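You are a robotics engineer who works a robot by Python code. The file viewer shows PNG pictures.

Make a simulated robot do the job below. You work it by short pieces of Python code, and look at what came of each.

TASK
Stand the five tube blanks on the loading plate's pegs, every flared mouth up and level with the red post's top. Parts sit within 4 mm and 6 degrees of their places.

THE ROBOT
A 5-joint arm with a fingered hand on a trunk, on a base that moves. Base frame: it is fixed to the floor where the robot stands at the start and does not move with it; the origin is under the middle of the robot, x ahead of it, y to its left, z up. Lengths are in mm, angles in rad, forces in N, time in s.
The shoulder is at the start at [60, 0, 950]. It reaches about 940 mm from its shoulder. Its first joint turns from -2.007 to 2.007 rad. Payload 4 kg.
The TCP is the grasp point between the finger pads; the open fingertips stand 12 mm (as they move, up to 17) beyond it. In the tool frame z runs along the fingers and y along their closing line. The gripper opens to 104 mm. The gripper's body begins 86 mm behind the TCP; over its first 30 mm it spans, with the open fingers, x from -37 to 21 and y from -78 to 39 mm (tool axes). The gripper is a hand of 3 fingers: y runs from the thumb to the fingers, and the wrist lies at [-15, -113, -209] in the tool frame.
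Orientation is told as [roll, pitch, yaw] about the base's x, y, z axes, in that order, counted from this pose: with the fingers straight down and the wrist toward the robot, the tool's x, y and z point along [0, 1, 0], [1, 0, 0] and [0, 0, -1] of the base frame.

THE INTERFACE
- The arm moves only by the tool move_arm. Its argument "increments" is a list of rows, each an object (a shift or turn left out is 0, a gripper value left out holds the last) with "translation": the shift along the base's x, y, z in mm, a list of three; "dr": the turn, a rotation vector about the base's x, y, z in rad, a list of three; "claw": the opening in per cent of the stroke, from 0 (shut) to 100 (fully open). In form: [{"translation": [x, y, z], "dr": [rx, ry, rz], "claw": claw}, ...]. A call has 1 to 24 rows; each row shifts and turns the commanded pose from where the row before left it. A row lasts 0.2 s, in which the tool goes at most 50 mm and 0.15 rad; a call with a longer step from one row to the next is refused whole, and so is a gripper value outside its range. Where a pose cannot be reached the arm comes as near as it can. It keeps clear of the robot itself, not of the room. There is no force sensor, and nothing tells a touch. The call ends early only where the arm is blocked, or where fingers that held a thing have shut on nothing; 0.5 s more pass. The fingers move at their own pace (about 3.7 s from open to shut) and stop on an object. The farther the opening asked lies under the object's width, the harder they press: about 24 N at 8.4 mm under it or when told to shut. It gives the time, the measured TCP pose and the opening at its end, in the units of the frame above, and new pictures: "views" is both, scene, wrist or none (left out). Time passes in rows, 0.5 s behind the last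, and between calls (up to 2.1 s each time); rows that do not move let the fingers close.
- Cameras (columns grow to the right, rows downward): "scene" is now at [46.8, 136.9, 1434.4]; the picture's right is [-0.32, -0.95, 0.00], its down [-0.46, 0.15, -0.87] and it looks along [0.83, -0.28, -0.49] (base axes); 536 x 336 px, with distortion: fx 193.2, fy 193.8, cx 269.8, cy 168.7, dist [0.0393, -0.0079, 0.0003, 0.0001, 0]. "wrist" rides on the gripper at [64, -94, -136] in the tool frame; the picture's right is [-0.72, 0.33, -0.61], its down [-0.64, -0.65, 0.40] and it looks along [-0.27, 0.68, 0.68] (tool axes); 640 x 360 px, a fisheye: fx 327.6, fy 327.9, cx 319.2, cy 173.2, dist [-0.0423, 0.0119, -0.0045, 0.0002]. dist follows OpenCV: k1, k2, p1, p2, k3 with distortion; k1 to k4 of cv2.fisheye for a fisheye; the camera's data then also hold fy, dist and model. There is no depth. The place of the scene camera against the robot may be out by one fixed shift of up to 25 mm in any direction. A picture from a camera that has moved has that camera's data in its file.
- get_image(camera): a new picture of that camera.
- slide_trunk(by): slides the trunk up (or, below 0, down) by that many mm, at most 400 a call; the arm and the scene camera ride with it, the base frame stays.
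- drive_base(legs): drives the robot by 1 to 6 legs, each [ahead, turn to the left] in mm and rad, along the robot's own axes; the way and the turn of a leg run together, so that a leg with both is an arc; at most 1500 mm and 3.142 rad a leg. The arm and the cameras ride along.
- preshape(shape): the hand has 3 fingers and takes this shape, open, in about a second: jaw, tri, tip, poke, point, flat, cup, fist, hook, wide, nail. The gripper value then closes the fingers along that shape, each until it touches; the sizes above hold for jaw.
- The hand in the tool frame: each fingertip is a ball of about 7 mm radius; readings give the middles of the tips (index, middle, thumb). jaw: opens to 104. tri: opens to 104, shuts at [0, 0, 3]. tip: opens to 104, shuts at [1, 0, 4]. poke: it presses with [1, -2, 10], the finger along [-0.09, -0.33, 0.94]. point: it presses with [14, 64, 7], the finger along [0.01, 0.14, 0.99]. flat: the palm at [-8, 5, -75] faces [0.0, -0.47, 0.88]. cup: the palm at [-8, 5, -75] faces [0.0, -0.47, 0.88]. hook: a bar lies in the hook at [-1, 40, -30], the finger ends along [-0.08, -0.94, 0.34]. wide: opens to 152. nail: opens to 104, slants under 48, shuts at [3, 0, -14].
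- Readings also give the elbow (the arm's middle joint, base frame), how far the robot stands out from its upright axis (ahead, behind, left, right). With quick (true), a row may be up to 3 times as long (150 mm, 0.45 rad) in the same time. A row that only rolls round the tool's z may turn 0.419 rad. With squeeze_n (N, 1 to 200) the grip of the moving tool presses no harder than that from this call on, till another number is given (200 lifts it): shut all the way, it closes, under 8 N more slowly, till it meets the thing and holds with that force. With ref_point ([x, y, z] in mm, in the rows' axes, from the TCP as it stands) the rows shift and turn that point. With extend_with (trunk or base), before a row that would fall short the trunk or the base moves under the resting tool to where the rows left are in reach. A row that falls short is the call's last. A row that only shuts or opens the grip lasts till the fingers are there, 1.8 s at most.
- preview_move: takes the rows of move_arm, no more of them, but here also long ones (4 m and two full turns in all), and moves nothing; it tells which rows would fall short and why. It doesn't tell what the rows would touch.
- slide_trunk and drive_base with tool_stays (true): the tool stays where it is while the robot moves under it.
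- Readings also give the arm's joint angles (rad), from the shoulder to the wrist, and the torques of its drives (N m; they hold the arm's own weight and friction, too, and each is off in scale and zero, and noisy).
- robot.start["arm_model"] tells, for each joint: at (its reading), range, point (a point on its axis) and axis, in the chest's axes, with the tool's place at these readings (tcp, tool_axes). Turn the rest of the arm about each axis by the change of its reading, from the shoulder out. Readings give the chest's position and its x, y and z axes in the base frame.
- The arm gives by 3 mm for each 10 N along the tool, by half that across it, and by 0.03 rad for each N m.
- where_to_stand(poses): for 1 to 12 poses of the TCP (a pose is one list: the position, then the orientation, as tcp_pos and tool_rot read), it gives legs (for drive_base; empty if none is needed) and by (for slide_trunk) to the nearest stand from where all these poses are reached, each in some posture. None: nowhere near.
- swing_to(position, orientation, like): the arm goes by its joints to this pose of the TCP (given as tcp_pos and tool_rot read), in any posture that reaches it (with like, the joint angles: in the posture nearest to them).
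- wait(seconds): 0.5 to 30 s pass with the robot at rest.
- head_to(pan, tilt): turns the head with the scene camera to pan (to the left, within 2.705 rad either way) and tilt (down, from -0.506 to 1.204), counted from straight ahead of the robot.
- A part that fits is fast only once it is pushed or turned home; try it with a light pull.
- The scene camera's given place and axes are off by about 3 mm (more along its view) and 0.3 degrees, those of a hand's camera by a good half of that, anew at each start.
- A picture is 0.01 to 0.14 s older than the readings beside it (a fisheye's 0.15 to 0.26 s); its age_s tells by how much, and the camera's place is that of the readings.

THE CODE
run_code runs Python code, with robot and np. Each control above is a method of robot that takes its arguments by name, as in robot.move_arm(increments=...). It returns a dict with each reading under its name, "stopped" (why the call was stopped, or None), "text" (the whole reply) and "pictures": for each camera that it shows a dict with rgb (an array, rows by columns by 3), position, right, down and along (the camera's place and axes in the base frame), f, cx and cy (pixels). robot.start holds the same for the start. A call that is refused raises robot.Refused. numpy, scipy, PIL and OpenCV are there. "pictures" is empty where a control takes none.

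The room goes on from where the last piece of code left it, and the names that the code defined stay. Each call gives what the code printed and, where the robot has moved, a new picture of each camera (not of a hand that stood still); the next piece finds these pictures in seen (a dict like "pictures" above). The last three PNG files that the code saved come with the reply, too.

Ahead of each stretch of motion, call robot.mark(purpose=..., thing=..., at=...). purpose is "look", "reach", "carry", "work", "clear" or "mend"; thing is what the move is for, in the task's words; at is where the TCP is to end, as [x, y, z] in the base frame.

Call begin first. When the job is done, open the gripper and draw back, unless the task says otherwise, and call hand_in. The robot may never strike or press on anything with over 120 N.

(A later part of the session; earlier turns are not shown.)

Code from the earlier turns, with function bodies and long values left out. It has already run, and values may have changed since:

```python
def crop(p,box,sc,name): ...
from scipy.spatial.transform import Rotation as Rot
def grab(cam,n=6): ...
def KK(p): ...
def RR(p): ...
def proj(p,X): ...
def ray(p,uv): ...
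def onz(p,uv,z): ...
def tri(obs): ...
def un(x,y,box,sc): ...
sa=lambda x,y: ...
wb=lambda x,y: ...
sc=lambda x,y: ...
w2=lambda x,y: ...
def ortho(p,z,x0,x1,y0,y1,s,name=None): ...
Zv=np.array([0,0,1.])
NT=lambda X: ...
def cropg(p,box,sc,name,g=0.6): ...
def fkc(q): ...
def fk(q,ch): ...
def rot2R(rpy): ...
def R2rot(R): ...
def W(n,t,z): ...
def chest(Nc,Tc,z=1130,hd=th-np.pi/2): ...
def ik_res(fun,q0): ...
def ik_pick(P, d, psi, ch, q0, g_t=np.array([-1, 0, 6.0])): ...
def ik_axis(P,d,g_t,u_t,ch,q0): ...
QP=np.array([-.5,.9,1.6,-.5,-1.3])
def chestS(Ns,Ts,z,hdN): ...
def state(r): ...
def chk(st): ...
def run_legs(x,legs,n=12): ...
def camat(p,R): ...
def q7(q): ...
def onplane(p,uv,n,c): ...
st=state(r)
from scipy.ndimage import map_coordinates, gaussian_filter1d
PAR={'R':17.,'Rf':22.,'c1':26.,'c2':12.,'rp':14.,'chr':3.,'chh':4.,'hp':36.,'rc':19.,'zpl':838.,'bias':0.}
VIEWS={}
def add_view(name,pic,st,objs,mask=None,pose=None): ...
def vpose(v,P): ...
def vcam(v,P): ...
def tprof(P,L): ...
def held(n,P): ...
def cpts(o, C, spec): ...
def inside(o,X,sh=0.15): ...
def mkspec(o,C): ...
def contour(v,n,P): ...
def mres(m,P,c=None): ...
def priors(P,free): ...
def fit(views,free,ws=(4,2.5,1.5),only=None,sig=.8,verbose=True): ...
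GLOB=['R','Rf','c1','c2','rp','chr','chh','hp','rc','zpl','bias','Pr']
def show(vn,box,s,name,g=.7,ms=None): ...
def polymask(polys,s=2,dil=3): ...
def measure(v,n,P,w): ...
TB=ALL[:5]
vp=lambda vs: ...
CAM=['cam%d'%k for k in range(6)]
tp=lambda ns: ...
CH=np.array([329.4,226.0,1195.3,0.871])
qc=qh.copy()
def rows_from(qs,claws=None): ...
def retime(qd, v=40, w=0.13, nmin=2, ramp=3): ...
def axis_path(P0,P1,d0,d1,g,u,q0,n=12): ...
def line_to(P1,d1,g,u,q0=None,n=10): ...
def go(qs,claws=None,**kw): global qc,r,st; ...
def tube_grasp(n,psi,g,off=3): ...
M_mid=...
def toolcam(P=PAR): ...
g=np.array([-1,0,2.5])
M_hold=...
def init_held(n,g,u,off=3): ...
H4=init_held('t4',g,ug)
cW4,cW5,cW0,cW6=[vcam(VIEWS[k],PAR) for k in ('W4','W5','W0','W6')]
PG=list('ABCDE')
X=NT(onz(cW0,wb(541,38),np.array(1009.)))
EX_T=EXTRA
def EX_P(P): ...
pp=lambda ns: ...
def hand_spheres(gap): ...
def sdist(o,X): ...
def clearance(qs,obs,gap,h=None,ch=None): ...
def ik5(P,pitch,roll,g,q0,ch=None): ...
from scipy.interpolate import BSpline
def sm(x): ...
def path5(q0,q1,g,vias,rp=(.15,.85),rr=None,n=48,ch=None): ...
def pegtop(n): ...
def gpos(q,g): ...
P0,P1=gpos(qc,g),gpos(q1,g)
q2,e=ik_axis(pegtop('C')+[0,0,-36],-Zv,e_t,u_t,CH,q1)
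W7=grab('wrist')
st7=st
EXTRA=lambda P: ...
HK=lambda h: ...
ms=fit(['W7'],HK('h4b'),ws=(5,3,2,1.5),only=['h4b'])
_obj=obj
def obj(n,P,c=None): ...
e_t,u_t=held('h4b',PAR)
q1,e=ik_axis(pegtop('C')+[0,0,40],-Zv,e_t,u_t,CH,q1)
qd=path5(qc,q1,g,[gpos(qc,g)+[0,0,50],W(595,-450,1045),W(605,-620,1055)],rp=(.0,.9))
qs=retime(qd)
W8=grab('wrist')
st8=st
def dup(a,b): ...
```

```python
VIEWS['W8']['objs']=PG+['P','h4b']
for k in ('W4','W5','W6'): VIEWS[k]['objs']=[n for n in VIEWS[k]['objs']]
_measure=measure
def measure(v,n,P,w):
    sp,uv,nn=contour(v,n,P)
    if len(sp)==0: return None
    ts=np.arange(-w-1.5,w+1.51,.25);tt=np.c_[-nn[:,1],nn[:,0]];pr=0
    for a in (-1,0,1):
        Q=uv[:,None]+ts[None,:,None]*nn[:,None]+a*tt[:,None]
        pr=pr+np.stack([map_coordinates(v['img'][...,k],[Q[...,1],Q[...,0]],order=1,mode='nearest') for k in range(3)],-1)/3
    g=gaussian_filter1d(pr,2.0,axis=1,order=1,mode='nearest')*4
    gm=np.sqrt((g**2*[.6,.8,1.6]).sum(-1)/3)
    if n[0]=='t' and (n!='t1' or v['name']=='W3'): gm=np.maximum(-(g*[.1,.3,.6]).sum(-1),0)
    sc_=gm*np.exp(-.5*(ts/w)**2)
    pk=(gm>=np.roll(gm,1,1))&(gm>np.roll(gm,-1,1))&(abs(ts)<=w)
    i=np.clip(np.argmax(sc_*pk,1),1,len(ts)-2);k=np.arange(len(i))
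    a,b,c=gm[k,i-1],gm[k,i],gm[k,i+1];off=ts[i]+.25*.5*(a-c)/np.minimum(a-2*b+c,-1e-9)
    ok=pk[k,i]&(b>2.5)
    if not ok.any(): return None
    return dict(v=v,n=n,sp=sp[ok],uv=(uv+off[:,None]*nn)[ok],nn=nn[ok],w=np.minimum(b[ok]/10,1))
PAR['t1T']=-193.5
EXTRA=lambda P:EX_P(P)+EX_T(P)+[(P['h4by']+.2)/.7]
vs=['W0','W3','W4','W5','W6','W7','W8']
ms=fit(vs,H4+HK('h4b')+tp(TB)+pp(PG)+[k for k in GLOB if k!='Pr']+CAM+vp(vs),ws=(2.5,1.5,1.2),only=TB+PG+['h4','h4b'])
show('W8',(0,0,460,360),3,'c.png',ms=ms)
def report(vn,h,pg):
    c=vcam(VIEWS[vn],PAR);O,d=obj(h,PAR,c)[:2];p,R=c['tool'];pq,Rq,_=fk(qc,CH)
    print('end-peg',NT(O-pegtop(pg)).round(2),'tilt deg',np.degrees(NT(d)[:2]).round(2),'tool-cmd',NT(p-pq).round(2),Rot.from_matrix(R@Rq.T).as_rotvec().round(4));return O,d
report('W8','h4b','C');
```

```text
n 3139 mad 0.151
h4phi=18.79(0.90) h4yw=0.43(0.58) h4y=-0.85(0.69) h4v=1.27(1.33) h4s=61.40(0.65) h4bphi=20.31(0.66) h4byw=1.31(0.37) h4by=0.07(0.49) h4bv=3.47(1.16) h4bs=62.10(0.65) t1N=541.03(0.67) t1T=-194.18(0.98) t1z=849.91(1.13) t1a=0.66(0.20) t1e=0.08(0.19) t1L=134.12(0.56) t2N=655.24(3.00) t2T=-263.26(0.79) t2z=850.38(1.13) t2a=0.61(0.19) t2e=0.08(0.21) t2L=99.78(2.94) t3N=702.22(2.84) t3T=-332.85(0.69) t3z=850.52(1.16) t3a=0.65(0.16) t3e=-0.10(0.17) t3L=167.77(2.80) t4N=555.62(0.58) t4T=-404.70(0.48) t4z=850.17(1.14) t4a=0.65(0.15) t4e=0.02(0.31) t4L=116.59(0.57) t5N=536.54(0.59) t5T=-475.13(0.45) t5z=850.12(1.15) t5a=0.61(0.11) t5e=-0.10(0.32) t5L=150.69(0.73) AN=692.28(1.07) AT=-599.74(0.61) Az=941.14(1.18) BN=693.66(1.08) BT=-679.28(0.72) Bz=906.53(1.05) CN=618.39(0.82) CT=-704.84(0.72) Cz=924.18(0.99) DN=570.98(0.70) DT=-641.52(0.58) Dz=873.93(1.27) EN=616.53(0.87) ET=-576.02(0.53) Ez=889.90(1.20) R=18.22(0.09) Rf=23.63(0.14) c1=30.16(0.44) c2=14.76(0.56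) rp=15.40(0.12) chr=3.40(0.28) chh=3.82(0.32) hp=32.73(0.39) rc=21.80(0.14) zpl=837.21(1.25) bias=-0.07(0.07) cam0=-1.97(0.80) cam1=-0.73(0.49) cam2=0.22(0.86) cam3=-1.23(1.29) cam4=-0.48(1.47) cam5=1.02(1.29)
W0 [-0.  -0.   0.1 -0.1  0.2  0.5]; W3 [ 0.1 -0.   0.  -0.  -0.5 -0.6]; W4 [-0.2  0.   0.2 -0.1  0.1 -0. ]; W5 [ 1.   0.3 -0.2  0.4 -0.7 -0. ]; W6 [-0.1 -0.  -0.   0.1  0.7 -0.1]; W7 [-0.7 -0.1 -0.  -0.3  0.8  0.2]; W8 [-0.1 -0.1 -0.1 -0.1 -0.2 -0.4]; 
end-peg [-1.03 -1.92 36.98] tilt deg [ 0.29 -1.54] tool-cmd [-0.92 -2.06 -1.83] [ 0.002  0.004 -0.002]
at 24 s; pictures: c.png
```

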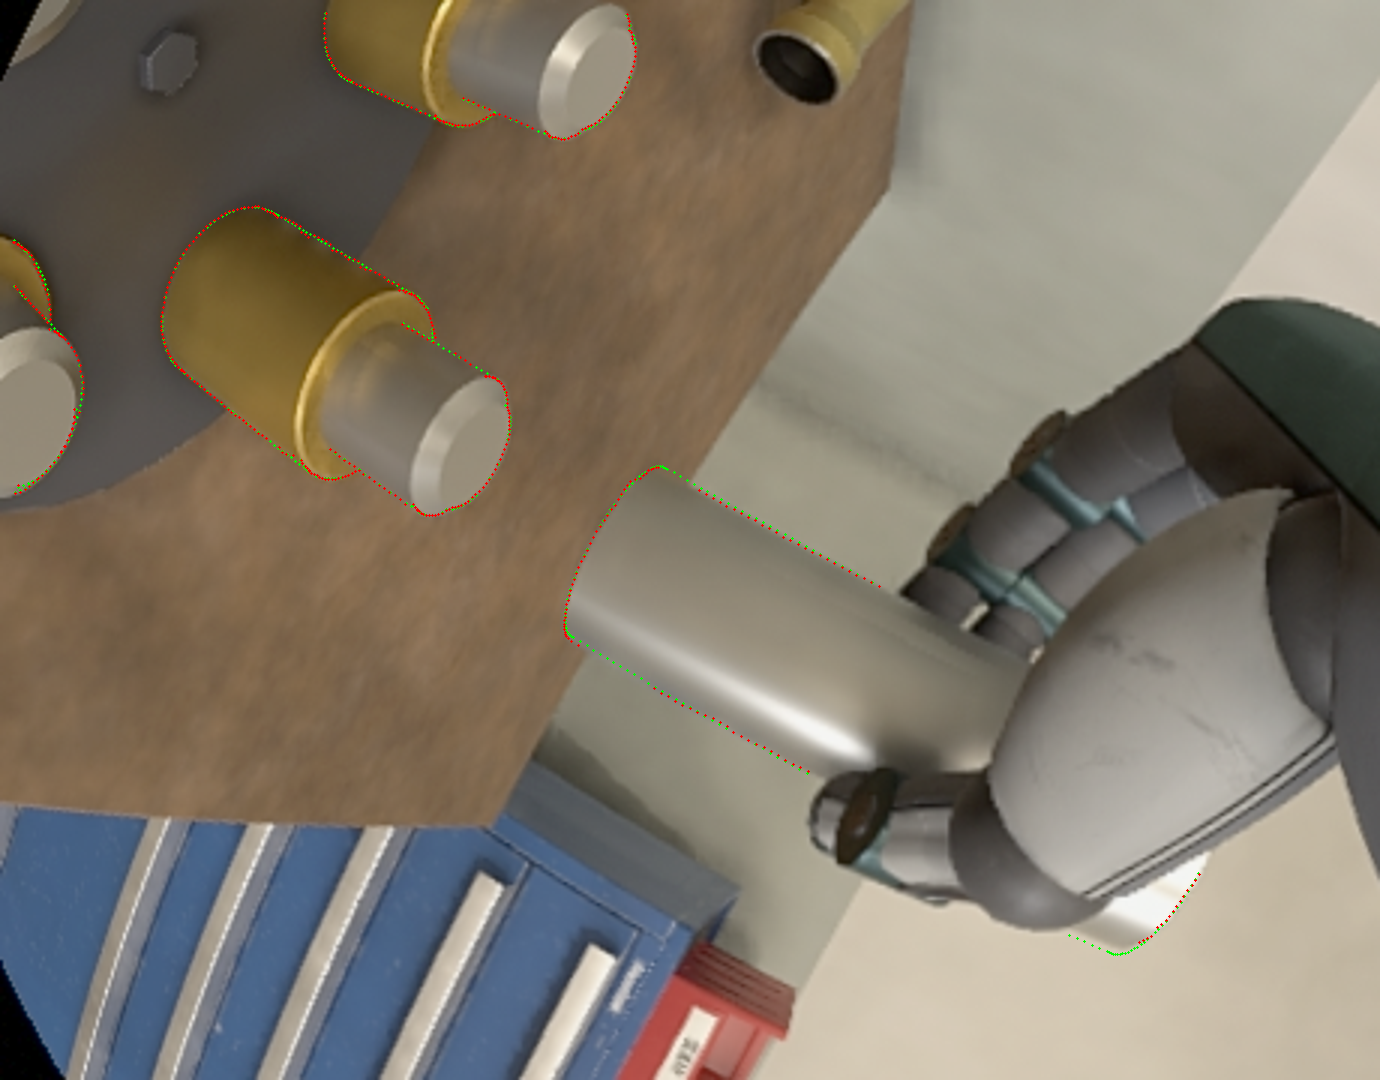

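```python
def aim(vn,h,pg,dz,dxy=(0,0),n=6):
    c=vcam(VIEWS[vn],PAR);O,d=obj(h,PAR,c)[:2];e_t,u_t=held(h,PAR);pq,Rq,_=fk(VIEWS[vn]['qc'],CH)
    Pt=pq+Rq@e_t+(pegtop(pg)+W(dxy[0],dxy[1],dz)-O);dt=Rq@u_t+(d-Zv)
    return [qc]+line_to(Pt,dt/np.linalg.norm(dt),e_t,u_t,n=n)
def snap(name,objs,mask):
    p=grab('wrist');add_view(name,p,st,objs,mask);VIEWS[name]['qc']=qc.copy();return p
VIEWS['W8']['qc']=qc.copy()
go(retime(aim('W8','h4b','C',4),v=20))
snap('W9',PG+['P','h4b'],M_hold)
vs=['W0','W3','W4','W5','W6','W7','W8','W9']
ms=fit(vs,H4+HK('h4b')+tp(TB)+pp(PG)+[k for k in GLOB if k!='Pr']+CAM+vp(vs),ws=(2.5,1.5,1.2),only=TB+PG+['h4','h4b'])
show('W9',(40,40,420,340),3.3,'c.png',ms=ms)
report('W9','h4b','C');
```

```text
t 25.1 n 4 NT [ 620.9 -700.9  990.9] err [ 0.2 -1.3 -1.2] [-0.001  0.004 -0.001] dq [ 0.001  0.002 -0.003  0.003 -0.001] gap 28.0 [[5.2, 21.5, 4.0], [-11.3, 21.1, 3.2], [0.2, -23.0, 2.5]] tq [  1.71 -29.35  -6.81  -1.54   0.09]
["joints allow a turn about the tool's z of: [0.0, -0.524]"]
n 3850 mad 0.156
h4phi=16.93(0.67) h4yw=-0.80(0.37) h4y=0.32(0.46) h4v=2.72(1.01) h4s=61.91(0.62) h4bphi=20.58(0.53) h4byw=0.30(0.26) h4by=0.27(0.45) h4bv=2.84(1.01) h4bs=62.14(0.62) t1N=541.07(0.64) t1T=-194.46(0.97) t1z=850.36(1.07) t1a=0.63(0.19) t1e=0.10(0.19) t1L=134.07(0.56) t2N=655.26(2.95) t2T=-263.49(0.76) t2z=850.86(1.05) t2a=0.59(0.19) t2e=0.06(0.21) t2L=99.81(2.89) t3N=702.14(2.85) t3T=-333.03(0.66) t3z=850.99(1.08) t3a=0.63(0.16) t3e=-0.11(0.17) t3L=167.73(2.81) t4N=555.54(0.57) t4T=-404.79(0.46) t4z=850.64(1.06) t4a=0.62(0.15) t4e=0.03(0.31) t4L=116.58(0.50) t5N=536.43(0.58) t5T=-475.18(0.44) t5z=850.57(1.08) t5a=0.59(0.11) t5e=-0.09(0.32) t5L=150.62(0.72) AN=692.98(0.94) AT=-600.30(0.54) Az=940.43(1.04) BN=694.36(0.90) BT=-680.07(0.60) Bz=905.58(0.85) CN=618.68(0.70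) CT=-705.62(0.61) Cz=923.40(0.82) DN=571.05(0.60) DT=-641.73(0.49) Dz=873.24(0.96) EN=617.02(0.73) ET=-576.59(0.44) Ez=889.25(1.01) R=18.23(0.09) Rf=23.63(0.13) c1=30.17(0.43) c2=14.81(0.55) rp=15.50(0.09) chr=3.59(0.18) chh=3.89(0.20) hp=32.82(0.27) rc=21.94(0.11) zpl=835.87(1.00) bias=-0.10(0.06) cam0=-1.62(0.77) cam1=-0.73(0.46) cam2=-0.14(0.75) cam3=-0.97(1.17) cam4=-1.14(1.39) cam5=1.61(1.17)
W0 [-0.  -0.1  0.1 -0.1  0.3  0.2]; W3 [ 0.1 -0.   0.   0.  -0.4 -0.4]; W4 [-0.2 -0.   0.2 -0.2  0.2 -0. ]; W5 [ 1.   0.2 -0.2  0.3 -0.7 -0.1]; W6 [-0.1 -0.  -0.   0.1  0.7 -0.1]; W7 [-0.7 -0.1 -0.1 -0.3  0.8  0.2]; W8 [ 0.1 -0.3 -0.4 -0.2 -0.2 -0.4]; W9 [-0.   0.3  0.4 -0.4 -0.1  0.2]; 
end-peg [-0.42  1.87  5.93] tilt deg [ 1.11 -0.03] tool-cmd [-0.3  -1.5  -0.67] [-0.001  0.004 -0.001]
at 25 s; pictures: scene, wrist, c.png
```

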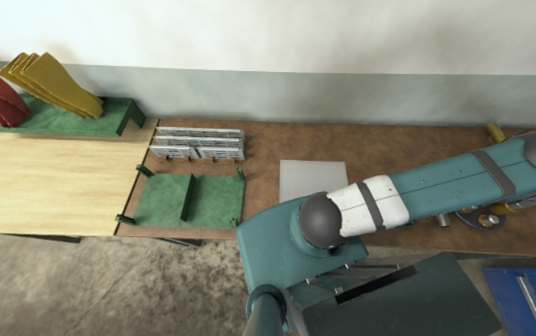

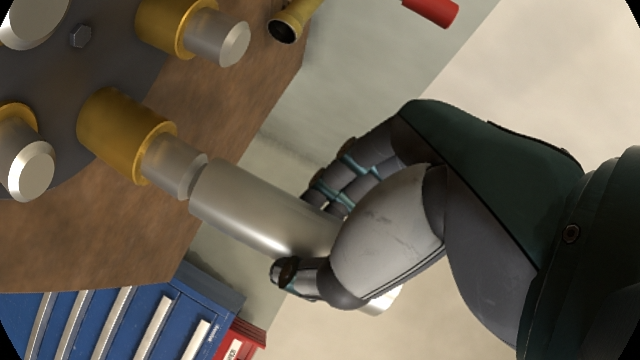

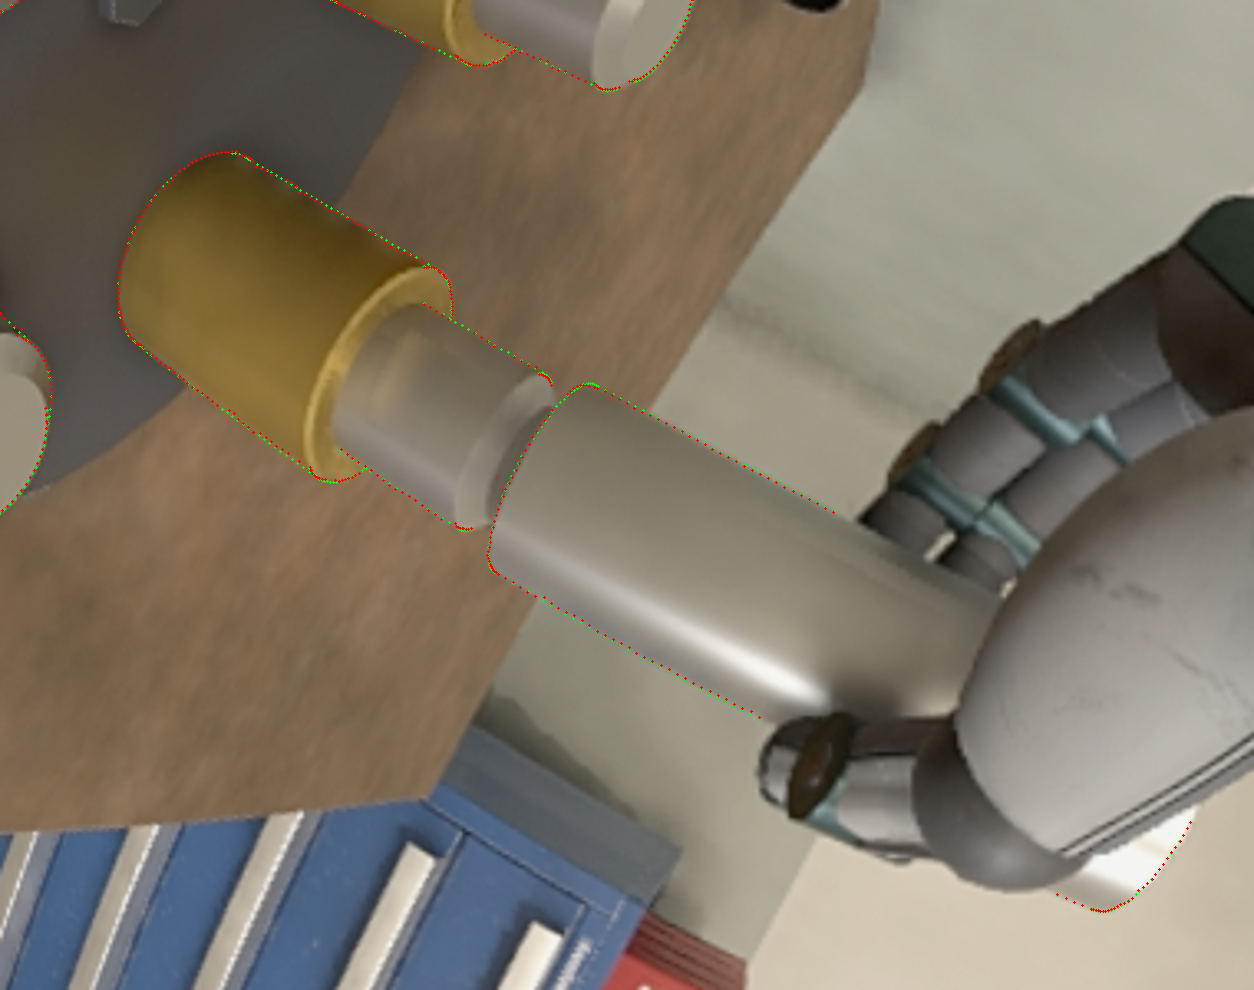

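```python
def aim2(vn,h,pg,dzs,dxy=(0,0)):
    c=vcam(VIEWS[vn],PAR);O,d=obj(h,PAR,c)[:2];e_t,u_t=held(h,PAR);pq,Rq,_=fk(VIEWS[vn]['qc'],CH);out=[];q=qc
    for dz in dzs:
        Pt=pq+Rq@e_t+(pegtop(pg)+W(dxy[0],dxy[1],dz)-O);dt=Rq@u_t+(d-Zv)
        q,e=ik_axis(Pt,dt/np.linalg.norm(dt),e_t,u_t,CH,q);assert e<.1;out.append(q)
    return out
EXTRA=lambda P:[]
fit(['W0','W9'],pp(['P'])+['Pr'],ws=(6,4,2,1.5),only=['P'])
go(aim2('W9','h4b','C',[3,0,-3,-7,-12,-16],(0,.3)))
dup('h4b','h4d');snap('W10',PG+['P','h4d'],M_hold)
EXTRA=lambda P:[(P['h4dy']+.2)/1]
ms=fit(['W10'],HK('h4d')+vp(['W10']),ws=(4,2.5,1.5,1.2))
show('W10',(40,40,420,340),3.3,'c.png',ms=ms)
report('W10','h4d','C');
```

```text
n 66 mad 0.137
PN=756.29(0.75) PT=-639.39(0.53) Pz=1007.27(0.16) Pr=8.72(0.16)

t 26.8 n 6 NT [ 622.1 -701.4  968.9] err [ 2.2 -0.3 -1.3] [0.002 0.004 0.   ] dq [-0.001  0.001 -0.001  0.    -0.001] gap 28.1 [[5.2, 21.5, 4.0], [-11.3, 21.1, 3.2], [0.2, -23.0, 2.5]] tq [  2.11 -28.44  -6.3   -1.13   0.16]
["joints allow a turn about the tool's z of: [0.0, -0.524]"]
n 758 mad 0.175
h4dphi=24.40(0.95) h4dyw=1.07(0.45) h4dy=0.52(0.27) h4dv=3.29(0.59) h4ds=62.36(0.29)
W10 [-0.8  0.2 -0.5 -0.8 -0.2 -0.3]; 
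end-peg [ -0.08  -2.96 -17.25] tilt deg [0.84 3.75] tool-cmd [ 0.48 -0.17 -2.05] [0.    0.004 0.001]
at 27 s; pictures: scene, wrist, c.png
```

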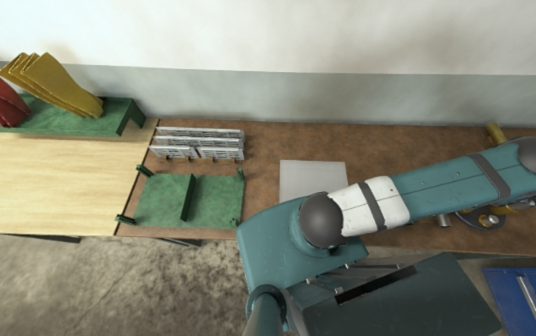

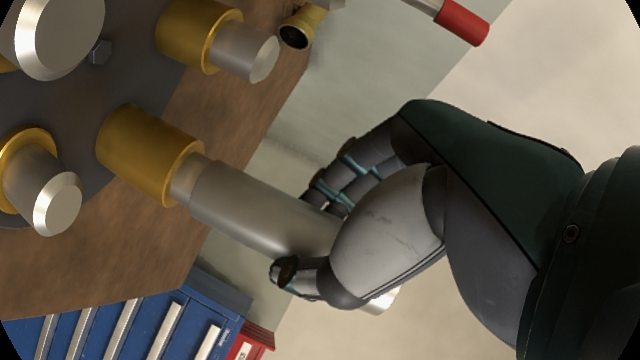

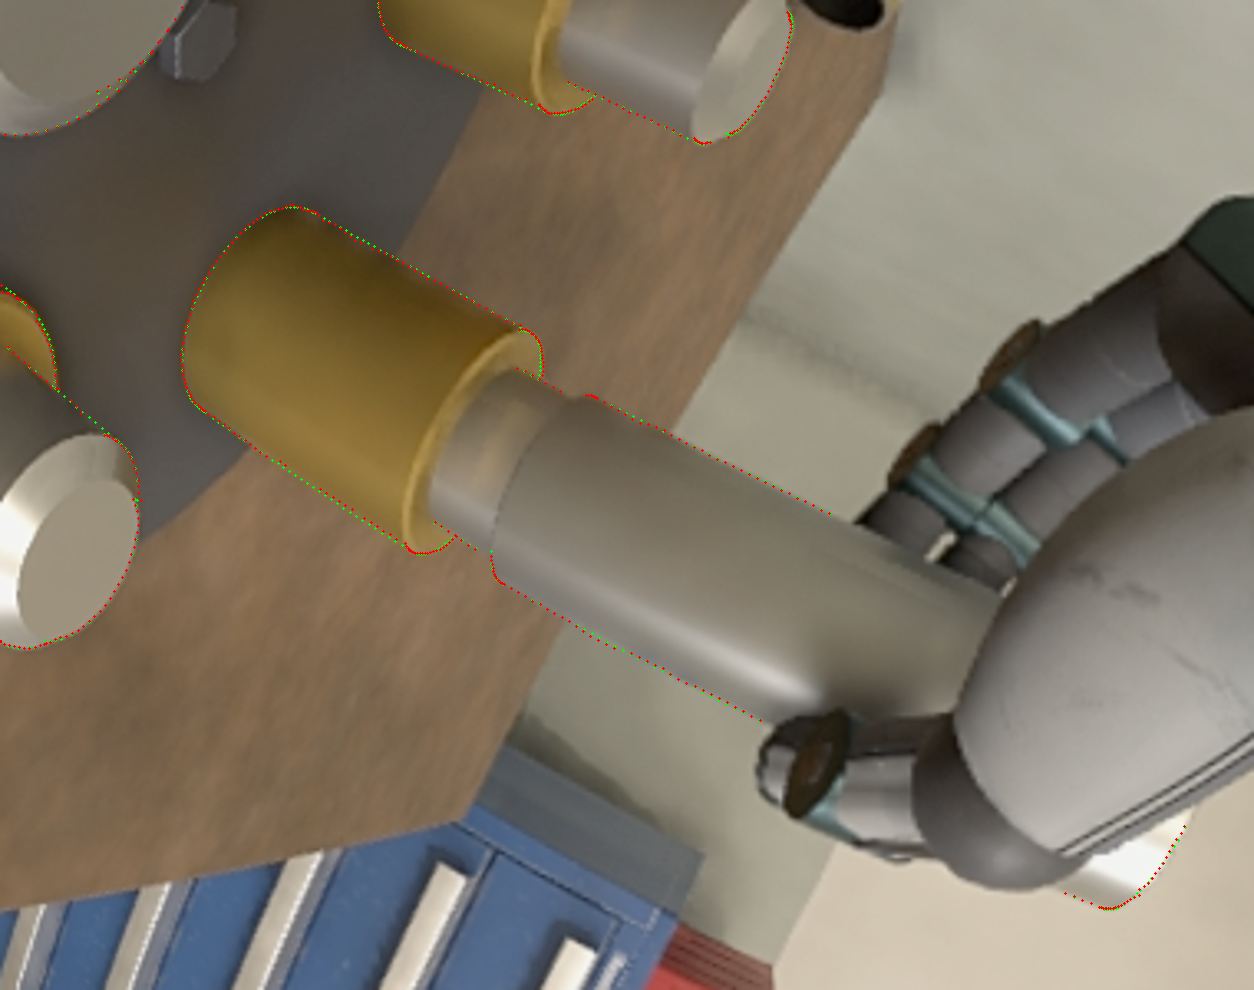

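```python
def onpeg(vn,h,pg,P,sd=.5):
    c=vcam(VIEWS[vn],P);O,d=obj(h,P,c)[:2];X=O+d*((P[pg+'z']-4-O[2])/2);return list((X-W(P[pg+'N'],P[pg+'T'],0))[:2]/sd)
EXTRA=lambda P:EX_P(P)+EX_T(P)+[(P['h4by']+.2)/.7,(P['h4by']-P['h4dy'])/.2,(P['h4bv']-P['h4dv'])/.5]+onpeg('W10','h4d','C',P,.4)
vs=['W0','W3','W4','W5','W6','W7','W8','W9','W10']
ms=fit(vs,H4+HK('h4b')+HK('h4d')+tp(TB)+pp(PG+['P'])+GLOB+CAM+vp(vs),ws=(1.5,1.2))
report('W9','h4b','C');O,d=report('W10','h4d','C')
c=vcam(VIEWS['W10'],PAR);print('grip point off axis',NT(O+d*PAR['h4ds']-pegtop('C')))
```

```text
n 4688 mad 0.155
h4phi=16.96(0.67) h4yw=-0.79(0.37) h4y=0.22(0.45) h4v=1.84(0.83) h4s=62.05(0.60) h4bphi=20.48(0.51) h4byw=0.23(0.26) h4by=0.12(0.43) h4bv=1.91(0.82) h4bs=62.21(0.60) h4dphi=23.76(0.70) h4dyw=0.69(0.35) h4dy=0.04(0.45) h4dv=1.85(0.89) h4ds=62.67(0.62) t1N=541.01(0.63) t1T=-195.21(0.93) t1z=851.50(0.92) t1a=0.64(0.19) t1e=0.11(0.19) t1L=133.56(0.53) t2N=654.88(2.90) t2T=-263.97(0.74) t2z=852.00(0.90) t2a=0.60(0.18) t2e=0.02(0.20) t2L=99.54(2.85) t3N=701.41(2.83) t3T=-333.29(0.64) t3z=852.14(0.93) t3a=0.63(0.15) t3e=-0.15(0.17) t3L=167.05(2.80) t4N=555.45(0.55) t4T=-404.86(0.46) t4z=851.77(0.91) t4a=0.64(0.15) t4e=0.03(0.31) t4L=116.18(0.42) t5N=536.45(0.57) t5T=-475.02(0.42) t5z=851.77(0.92) t5a=0.60(0.10) t5e=-0.06(0.32) t5L=150.04(0.69) AN=693.77(0.78) AT=-600.33(0.50) Az=940.13(0.92) BN=695.07(0.71) BT=-680.31(0.52) Bz=905.30(0.72) CN=619.26(0.59) CT=-705.90(0.52) Cz=923.16(0.71) DN=571.55(0.54) DT=-641.69(0.44) Dz=873.19(0.77) EN=617.55(0.61) ET=-576.68(0.42) Ez=889.15(0.81) PN=757.15(1.05) PT=-639.39(0.64) Pz=1007.07(0.74) R=18.12(0.08) Rf=23.52(0.12) c1=30.12(0.43) c2=14.72(0.55) rp=15.49(0.07) chr=3.70(0.14) chh=3.92(0.15) hp=32.87(0.19) rc=21.94(0.09) zpl=835.38(0.80) bias=-0.07(0.06) Pr=8.87(0.10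) cam0=-1.19(0.70) cam1=-0.59(0.42) cam2=-0.37(0.68) cam3=-1.25(1.13) cam4=-1.64(1.26) cam5=1.45(1.08)
W0 [-0.1  0.   0.1 -0.1  0.4  0.5]; W3 [ 0.2 -0.1  0.1 -0.1 -0.6 -0.8]; W4 [-0.3 -0.   0.  -0.4  0.2  0.1]; W5 [ 1.   0.2 -0.2  0.4 -0.7 -0.1]; W6 [-0.1 -0.   0.1  0.3  0.8 -0.2]; W7 [-0.7 -0.1 -0.  -0.2  0.8  0.2]; W8 [ 0.3 -0.4 -0.3 -0.3 -0.5 -0.4]; W9 [0.3 0.1 0.5 0.1 0.  0.4]; W10 [-0.5  0.1 -0.3 -0.3  0.4 -0.4]; 
end-peg [-0.57  2.93  6.18] tilt deg [ 1.12 -0.17] tool-cmd [ 0.67 -0.25 21.33] [-0.009  0.021  0.007]
end-peg [ -0.39  -0.6  -17.36] tilt deg [0.95 2.98] tool-cmd [ 0.73 -0.43 -1.93] [0.001 0.004 0.001]
grip point off axis [ 0.646  2.653 45.209]
at 27 s; pictures: none, as the robot has not moved
```

```python
def shift(dW,h,fr):
    e_t,u_t=held(h,PAR);p,R,_=fk(qc,CH);out=[];q=qc
    for f in fr:
        q,e=ik_axis(p+np.array(dW)*f,R@u_t,np.zeros(3),u_t,CH,q);assert e<.1;out.append(q)
    return out
go(shift(W(-.6,-2.5,-16),'h4b',[np.array([.5,.5,.2]),np.array([1,1,.5]),np.array([1,1,.8]),1]))
dup('h4b','h4e');snap('W11',PG+['P','h4e'],M_hold)
EXTRA=lambda P:[(P['h4by']-P['h4ey'])/.3,(P['h4bv']-P['h4ev'])/.7]
ms=fit(['W11'],HK('h4e')+vp(['W11']),ws=(4,2.5,1.5,1.2))
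show('W11',(40,40,420,340),3.3,'c.png',ms=ms)
report('W11','h4e','C');
```

```text
t 28.0 n 4 NT [ 619.2 -704.1  953.8] err [-0.1 -0.5 -0.4] [0.002 0.004 0.   ] dq [-0.    -0.001 -0.001  0.005 -0.003] gap 27.7 [[5.2, 21.5, 4.0], [-11.3, 21.1, 3.2], [0.2, -23.0, 2.5]] tq [  1.61 -28.27  -5.46  -0.98   0.21]
["joints allow a turn about the tool's z of: [0.0, -0.524]"]
n 811 mad 0.122
h4ephi=20.87(0.57) h4eyw=0.61(0.30) h4ey=0.08(0.10) h4ev=2.14(0.20) h4es=61.94(0.10)
W11 [ 0.3  0.3 -0.8  0.3  0.2  0.4]; 
end-peg [ -0.22  -1.19 -31.87] tilt deg [-0.13  0.31] tool-cmd [ 0.41 -1.16 -0.98] [0.    0.005 0.   ]
at 28 s; pictures: scene, wrist, c.png
```

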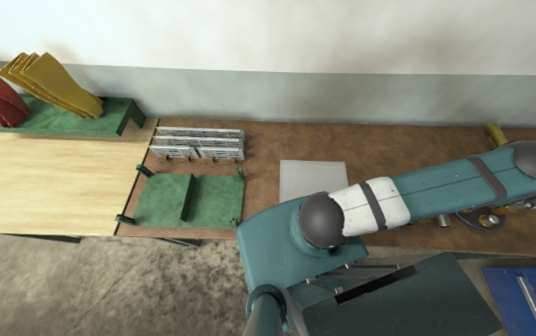

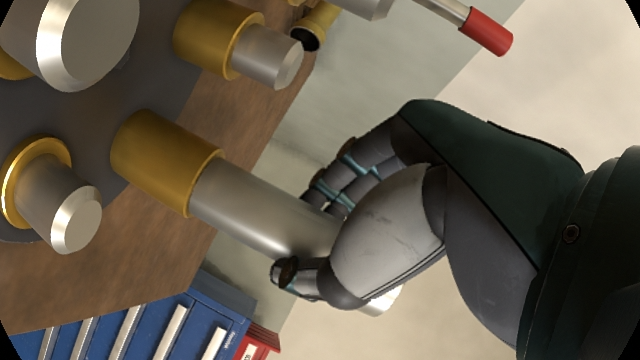

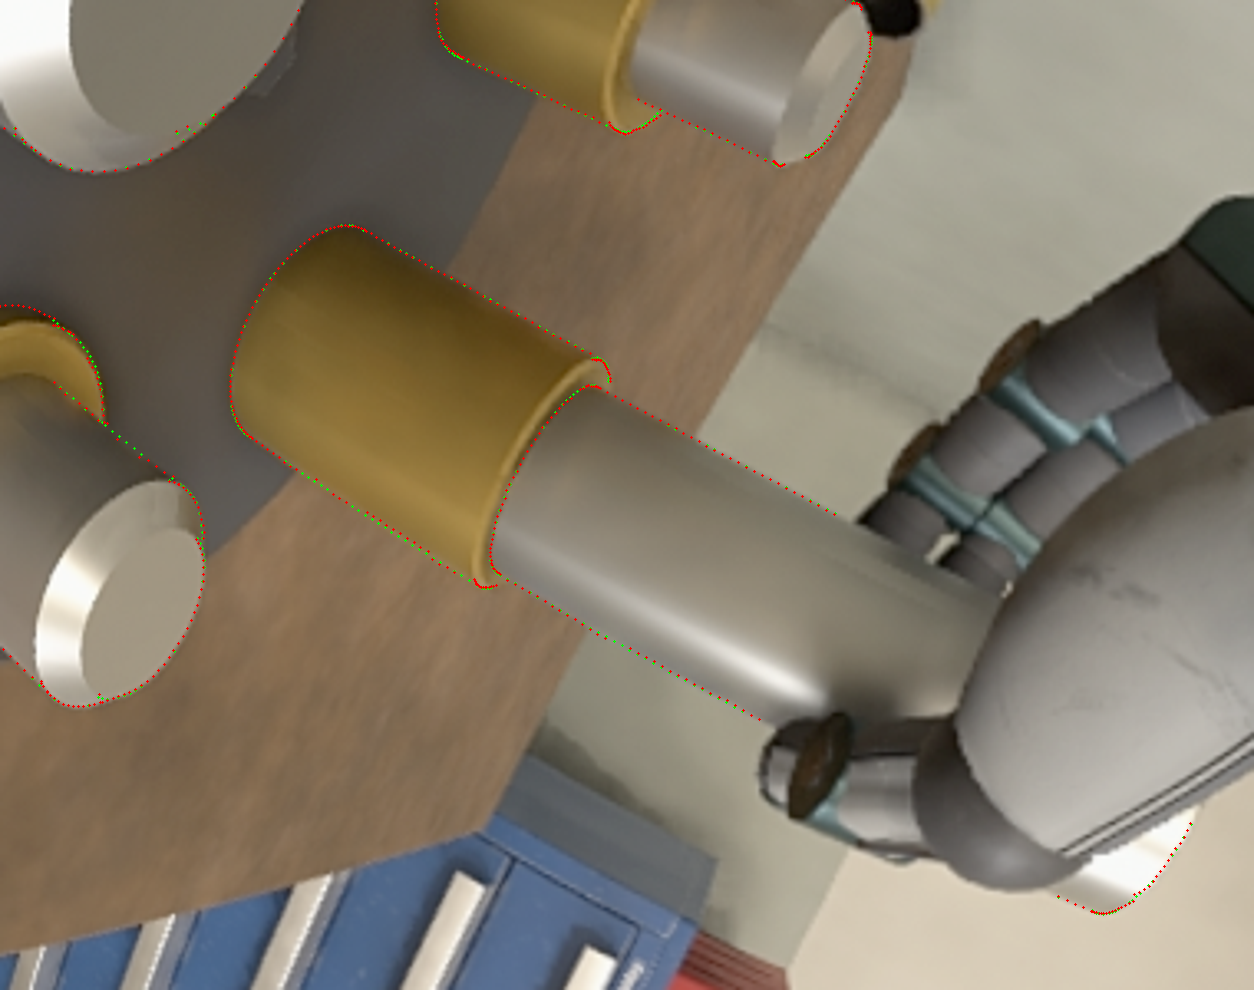

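```python
def set_stood(n,pg):
    s='s'+n[1];PAR.update({s+'N':PAR[pg+'N'],s+'T':PAR[pg+'T'],s+'z':PAR[pg+'z']-32,s+'a':0.,s+'e':0.})
set_stood('t4','C')
for psi,off in [(0,3),(0,10),(-5,10),(-8,6)]:
    Pg,dg,ug,qg=tube_grasp('t3',psi,g,off);init_held('t3',g,ug,off);e_t,u_t=held('h3',PAR)
    q2,e=ik_axis(pegtop('D')+[0,0,-32],-Zv,e_t,u_t,CH,QP+[2,0,0,0,0]);print(psi,off,round(PAR['h3phi'],1),qg,q2,e)
    clearance([q2],['t5','t2','A','B','C','E','P','s4'],53,'h3');clearance([qg],['t1','t2','t5'],53)
```

```text
0 3 13.9 [ 1.621  0.786  2.366 -0.695  0.395] [ 1.73   1.121  1.651 -1.008 -1.423] 5.115286522108481e-13
1 clear: hand-t5 6@0, tube-bench 15@0, hand-s4 24@0, hand-C 30@0, hand-E 33@0, tube-s4 34@0, hand-A 37@0, tube-E 40@0, tube-C 40@0
1 clear: hand-t2 5@0, hand-bench 14@0, hand-t1 72@0, hand-t5 75@0
0 10 13.2 [ 1.636  0.783  2.371 -0.693  0.376] [ 1.73   1.108  1.661 -1.015 -1.43 ] 1.97555445366748e-13
1 clear: hand-t5 10@0, tube-bench 15@0, hand-s4 24@0, hand-C 30@0, tube-s4 34@0, hand-A 38@0, hand-E 40@0, tube-E 40@0, tube-C 40@0
1 clear: hand-t2 5@0, hand-bench 15@0, hand-t1 72@0, hand-t5 75@0
-5 10 14.7 [ 1.636  0.823  2.404 -0.858  0.375] [ 1.73   1.096  1.664 -0.985 -1.414] 2.6769330852535e-13
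1 clear: hand-t5 14@0, tube-bench 15@0, hand-s4 24@0, hand-C 30@0, tube-s4 33@0, hand-A 38@0, tube-E 40@0, tube-C 40@0, hand-E 41@0
1 clear: hand-t2 2@0, hand-bench 14@0, hand-t1 70@0, hand-t5 78@0
-8 6 16.0 [ 1.627  0.855  2.416 -0.958  0.383] [ 1.731  1.097  1.659 -0.963 -1.4  ] 6.141275628727733e-13
1 clear: hand-t5 14@0, tube-bench 15@0, hand-s4 24@0, hand-C 30@0, tube-s4 33@0, hand-A 37@0, hand-E 39@0, tube-E 40@0, tube-C 40@0
1 clear: hand-t2 1@0, hand-bench 12@0, hand-t1 68@0, hand-t5 79@0
at 28 s; pictures: none, as the robot has not moved
```

```python
Pg,dg,ug,qg=tube_grasp('t3',0,g,10);init_held('t3',g,ug,10)
qh,e=ik_axis(Pg+[0,0,40],dg,g,ug,CH,qg);print(qh,e)
def backdir(q):
    z=fk(q,CH)[1][:,2].copy();z[2]=0;return -z/np.linalg.norm(z)
P0=gpos(qc,g);b=backdir(qc)
qd=path5(qc,qh,g,[P0+b*50+[0,0,8],W(640,-570,1000),W(612,-400,985),Pg+[0,0,100]],rp=(.15,.85),rr=(.2,.88))
clearance(qd,['t1','t2','t3','t5','s4']+PG+['P'],51)
qs=retime(qd,w=.14);print(len(qs),np.array(qd).min(0),np.array(qd).max(0))
print(robot.preview_move(increments=rows_from(qs[:24]))['text'])
```

```text
[ 1.636  0.641  2.419 -0.6    0.376] 2.718396099159883e-13
49 clear: hand-s4 6@0, hand-t3 23@48, hand-C 24@0, hand-A 25@4, hand-t2 27@48, hand-B 45@2, hand-E 48@0, hand-P 49@8, hand-t5 54@3
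19 [ 1.618  0.418  1.368 -0.787 -1.35 ] [ 1.691  1.135  2.438 -0.369  0.376]
every row is in reach
fingertips at the last pose, as now bent (base frame): [[709.0, -19.0, 891.0], [695.0, -27.0, 888.0], [683.0, 17.0, 891.0]]
at 28 s; pictures: scene, wrist
```

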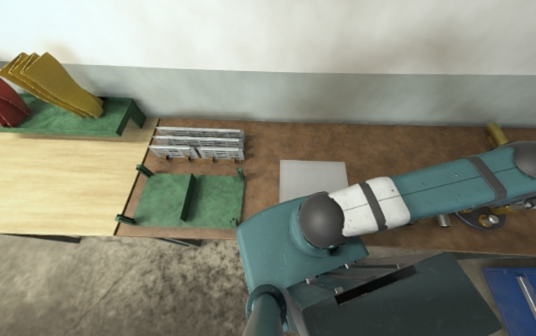

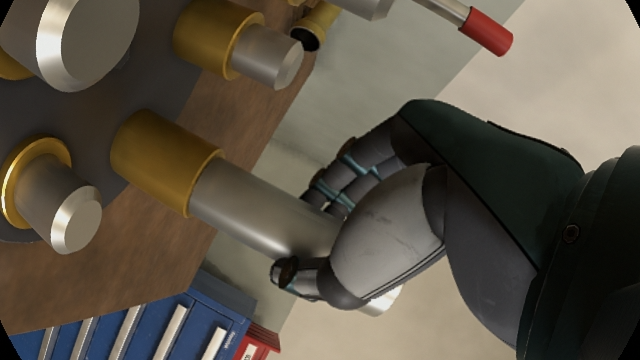

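```python
robot.mark(purpose="clear",thing="117 mm tube blank on its peg",at=fk(qd[7],CH)[0].round().tolist())
qs=list(retime(qd[:8],v=30));go([qc]+qs,[50]+[None]*len(qs))
snap('W12',PG+['P','s4'],M_mid)
robot.mark(purpose="reach",thing="167 mm tube blank",at=fk(qg,CH)[0].round().tolist())
go(retime(qd[7:],w=.14))
snap('W13',['t1','t2','t3','t5','s4']+PG+['P'],M_mid)
EXTRA=lambda P:[]
SK=lambda s:[s+k for k in 'NTzae']
ms=fit(['W12','W13'],SK('s4')+vp(['W12','W13']),ws=(4,2.5,1.5,1.2))
show('W12',(0,0,640,360),2,'a.png',ms=ms);show('W13',(0,0,640,360),2,'b.png',ms=ms)
```

```text
t 30.3 n 5 NT [ 635.3 -650.2  966.7] err [-1.1  0.3 -0.5] [ 0.001 -0.006 -0.004] dq [ 0.     0.002  0.004 -0.01   0.004] gap 52.0 [[6.5, 34.0, 4.4], [-10.8, 32.8, 4.0], [-0.4, -34.3, 2.8]] tq [  1.   -26.18  -5.53  -0.93   0.24]
["joints allow a turn about the tool's z of: [0.0, -0.524]"]
t 34.4 n 18 NT [ 605.  -334.4  894.5] err [-3.3 -0.1 -0.1] [ 0.001  0.006 -0.002] dq [ 0.005  0.001  0.002  0.003 -0.004] gap 52.0 [[6.5, 34.0, 4.4], [-10.8, 32.8, 4.0], [-0.4, -34.3, 2.8]] tq [  2.01 -18.23  -1.89  -0.62   0.19]
["joints allow a turn about the tool's z of: [0.0, 0.0]"]
n 1594 mad 0.176
s4N=618.90(0.14) s4T=-706.80(1.08) s4z=891.25(0.18) s4a=-0.12(0.13) s4e=-0.64(0.92)
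W12 [ 1.3 -0.3 -0.7 -1.1 -0.9  0.7]; W13 [ 0.3 -0.2  0.1  2.3  0.8  3.4];
at 34 s; pictures: scene, wrist, a.png, b.png
```

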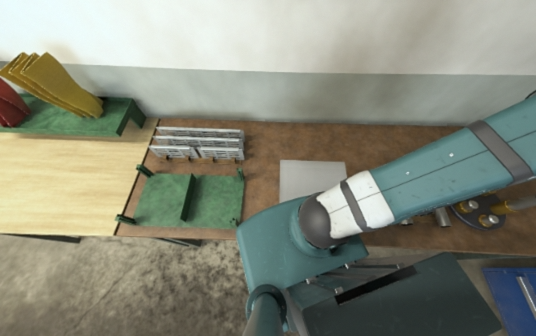

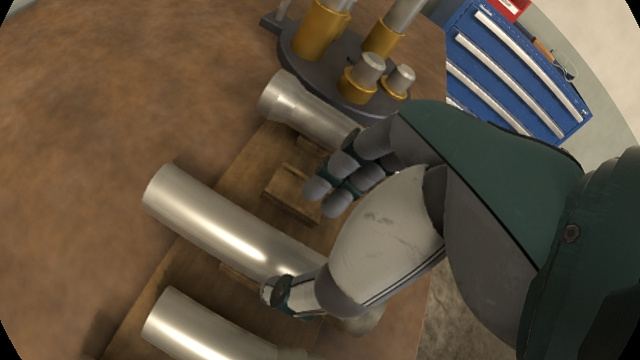

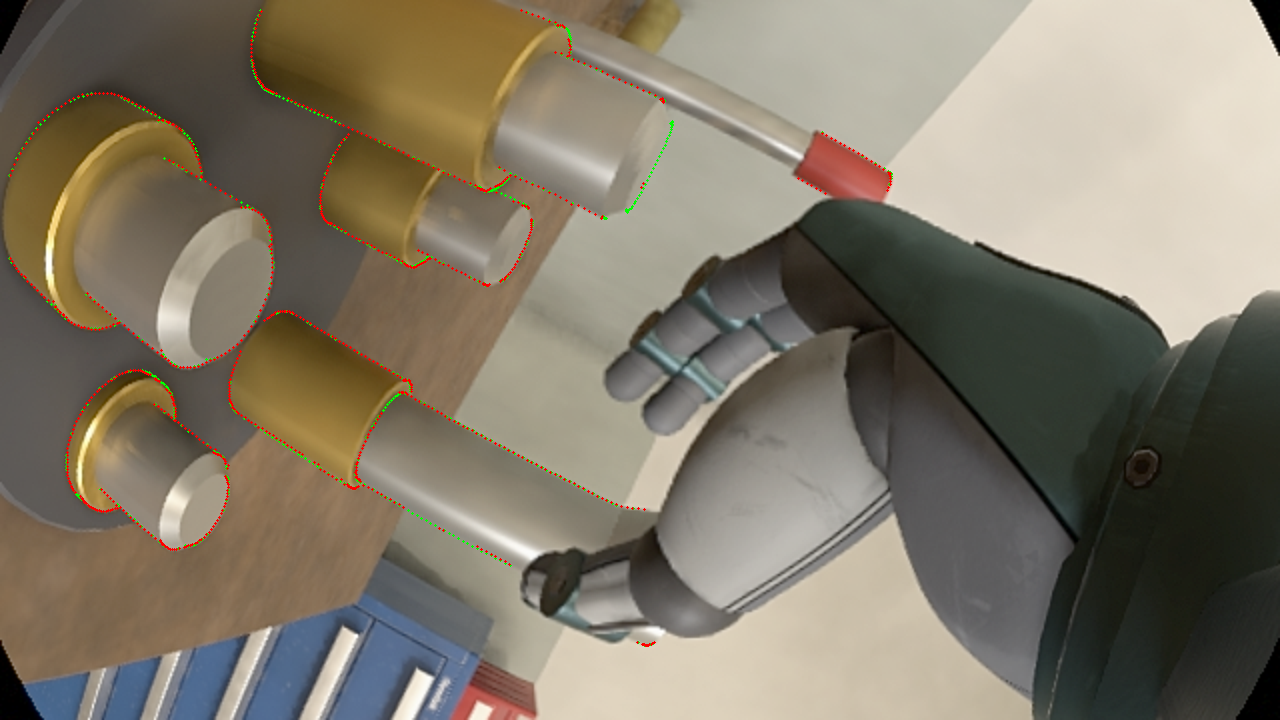

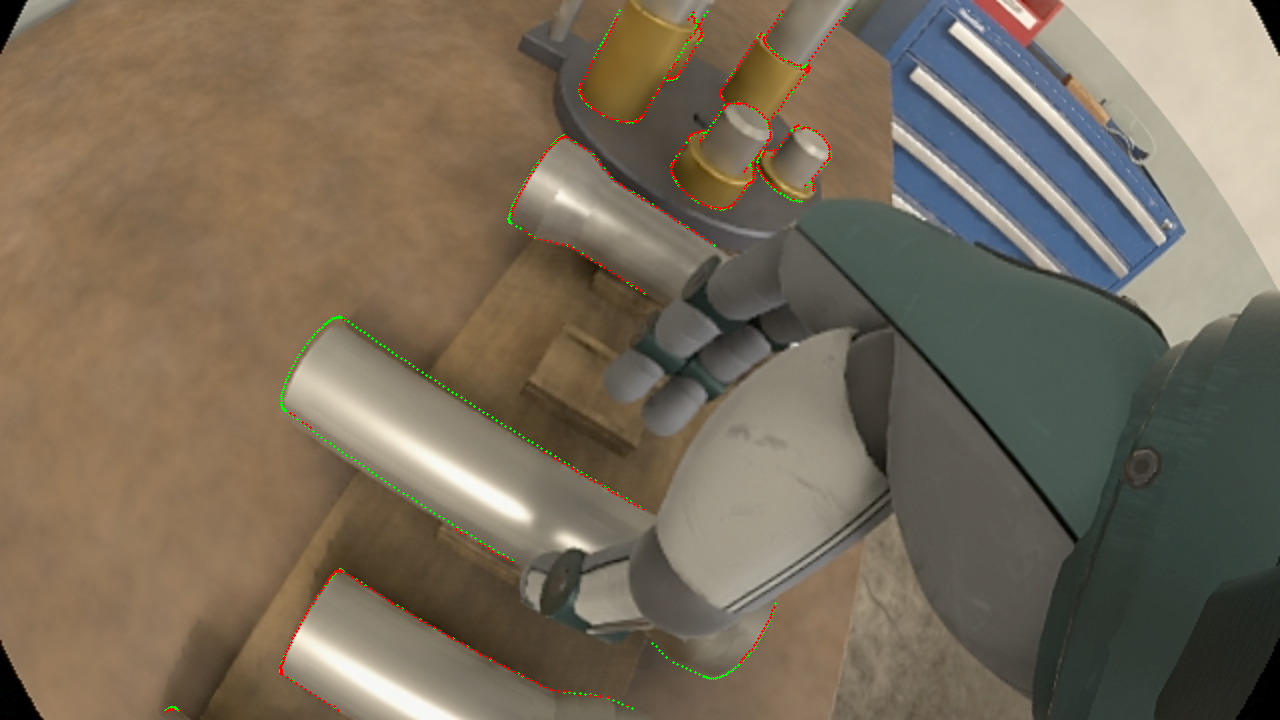

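```python
EXTRA=lambda P:[]
fit(['W13','W4','W5','W6','W7'],tp(['t3']),ws=(5,3),only=['t3'])
def EX_T(P):
    z=np.array([P[n+'z'] for n in TB]);L=np.array([P[n+'L'] for n in ('t2','t4','t1','t5','t3')]);a=np.array([P[n+'a'] for n in TB]);T=np.array([P[n+'T']+(612-P[n+'N'])*np.radians(P[n+'a']) for n in TB])
    return list((z-z.mean())/.4)+list(np.diff(L,2)/3)+list((a-a.mean())/.15)+list(np.diff(T,2)/6.)
EX_A=lambda P:EX_P(P)+EX_T(P)+[(P['h4by']+.2)/.7,(P['h4by']-P['h4dy'])/.2,(P['h4bv']-P['h4dv'])/.5,(P['h4by']-P['h4ey'])/.2,(P['h4bv']-P['h4ev'])/.5]+onpeg('W10','h4d','C',P,.4)+onpeg('W11','h4e','C',P,.4)
EXTRA=EX_A
vs=['W0','W3','W4','W5','W6','W7','W8','W9','W10','W11','W12','W13']
ms=fit(vs,H4+HK('h4b')+HK('h4d')+HK('h4e')+SK('s4')+tp(TB)+pp(PG+['P'])+GLOB+CAM+vp(vs),ws=(2,1.5,1.2))
show('W13',(100,0,460,360),3,'b.png',ms=ms)
def tcmd(vn):
    p,R=vpose(VIEWS[vn],PAR);pq,Rq,_=fk(VIEWS[vn]['qc'],CH);print('tool-cmd',NT(p-pq).round(2),Rot.from_matrix(R@Rq.T).as_rotvec().round(4));return p-pq
tcmd('W13')
```

```text
n 575 mad 0.194
t3N=700.03(0.11) t3T=-331.79(0.11) t3z=850.67(0.19) t3a=1.37(0.08) t3e=0.56(0.10) t3L=165.68(0.14)

n 7269 mad 0.151
h4phi=17.00(0.65) h4yw=-0.84(0.37) h4y=0.11(0.30) h4v=2.07(0.58) h4s=61.97(0.34) h4bphi=20.52(0.50) h4byw=0.17(0.25) h4by=0.01(0.28) h4bv=2.14(0.55) h4bs=62.14(0.34) h4dphi=23.80(0.57) h4dyw=0.63(0.28) h4dy=-0.09(0.30) h4dv=2.06(0.60) h4ds=62.63(0.37) h4ephi=20.14(0.52) h4eyw=0.16(0.27) h4ey=-0.07(0.28) h4ev=2.38(0.57) h4es=61.76(0.33) s4N=618.21(0.35) s4T=-706.67(1.20) s4z=891.67(0.46) s4a=-0.03(0.14) s4e=-0.68(0.94) t1N=540.95(0.43) t1T=-195.09(0.68) t1z=850.74(0.63) t1a=0.84(0.17) t1e=0.10(0.18) t1L=133.56(0.46) t2N=655.03(0.36) t2T=-263.96(0.39) t2z=851.41(0.58) t2a=0.74(0.12) t2e=0.14(0.18) t2L=99.74(0.39) t3N=700.05(0.37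) t3T=-332.20(0.35) t3z=850.57(0.57) t3a=1.12(0.10) t3e=0.27(0.13) t3L=165.72(0.44) t4N=555.47(0.32) t4T=-404.92(0.30) t4z=851.07(0.62) t4a=0.78(0.14) t4e=-0.01(0.30) t4L=116.07(0.33) t5N=536.64(0.34) t5T=-475.16(0.28) t5z=851.22(0.60) t5a=0.64(0.08) t5e=0.15(0.18) t5L=149.35(0.40) AN=693.21(0.35) AT=-600.37(0.35) Az=939.75(0.40) BN=694.27(0.35) BT=-680.20(0.43) Bz=905.61(0.40) CN=618.58(0.33) CT=-705.82(0.44) Cz=923.42(0.40) DN=570.89(0.32) DT=-641.67(0.36) Dz=873.58(0.43) EN=616.94(0.31) ET=-576.59(0.31) Ez=889.65(0.43) PN=756.30(0.58) PT=-639.30(0.48) Pz=1007.16(0.41) R=18.10(0.06) Rf=23.50(0.11) c1=29.98(0.39) c2=14.39(0.51) rp=15.48(0.05) chr=3.69(0.09) chh=3.85(0.09) hp=32.73(0.11) rc=21.91(0.06) zpl=835.80(0.46) bias=-0.03(0.05) Pr=8.84(0.07) cam0=-1.36(0.33) cam1=-0.59(0.28) cam2=-0.11(0.40) cam3=-0.56(0.87) cam4=-1.94(0.91) cam5=0.69(0.83)
W0 [-0.1 -0.1  0.3 -0.3  0.  -0.1]; W3 [ 0.2 -0.1  0.1 -0.2 -0.7 -1.3]; W4 [-0.3  0.   0.  -0.3  0.   0.4]; W5 [ 1.   0.3 -0.3  0.5 -0.8  0.3]; W6 [-0.1  0.  -0.   0.2  0.7 -0.1]; W7 [-0.7 -0.  -0.1 -0.3  0.7  0.2]; W8 [-0.  -0.4 -0.1 -0.2 -0.6 -0.5]; W9 [-0.1  0.1  0.8  0.   0.1  0.3]; W10 [-0.9  0.2 -0.  -0.2  0.5 -0.5]; W11 [-0.1  0.4 -0.5  0.5  0.4  0.3]; W12 [ 0.9 -0.3 -0.3 -0.9 -0.6  0.4]; W13 [ 0.4 -0.   0.2  0.9 -0.5  0.6]; 
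tool-cmd [-2.34 -0.29 -0.63] [0.003 0.006 0.001]
at 34 s; pictures: b.png
```

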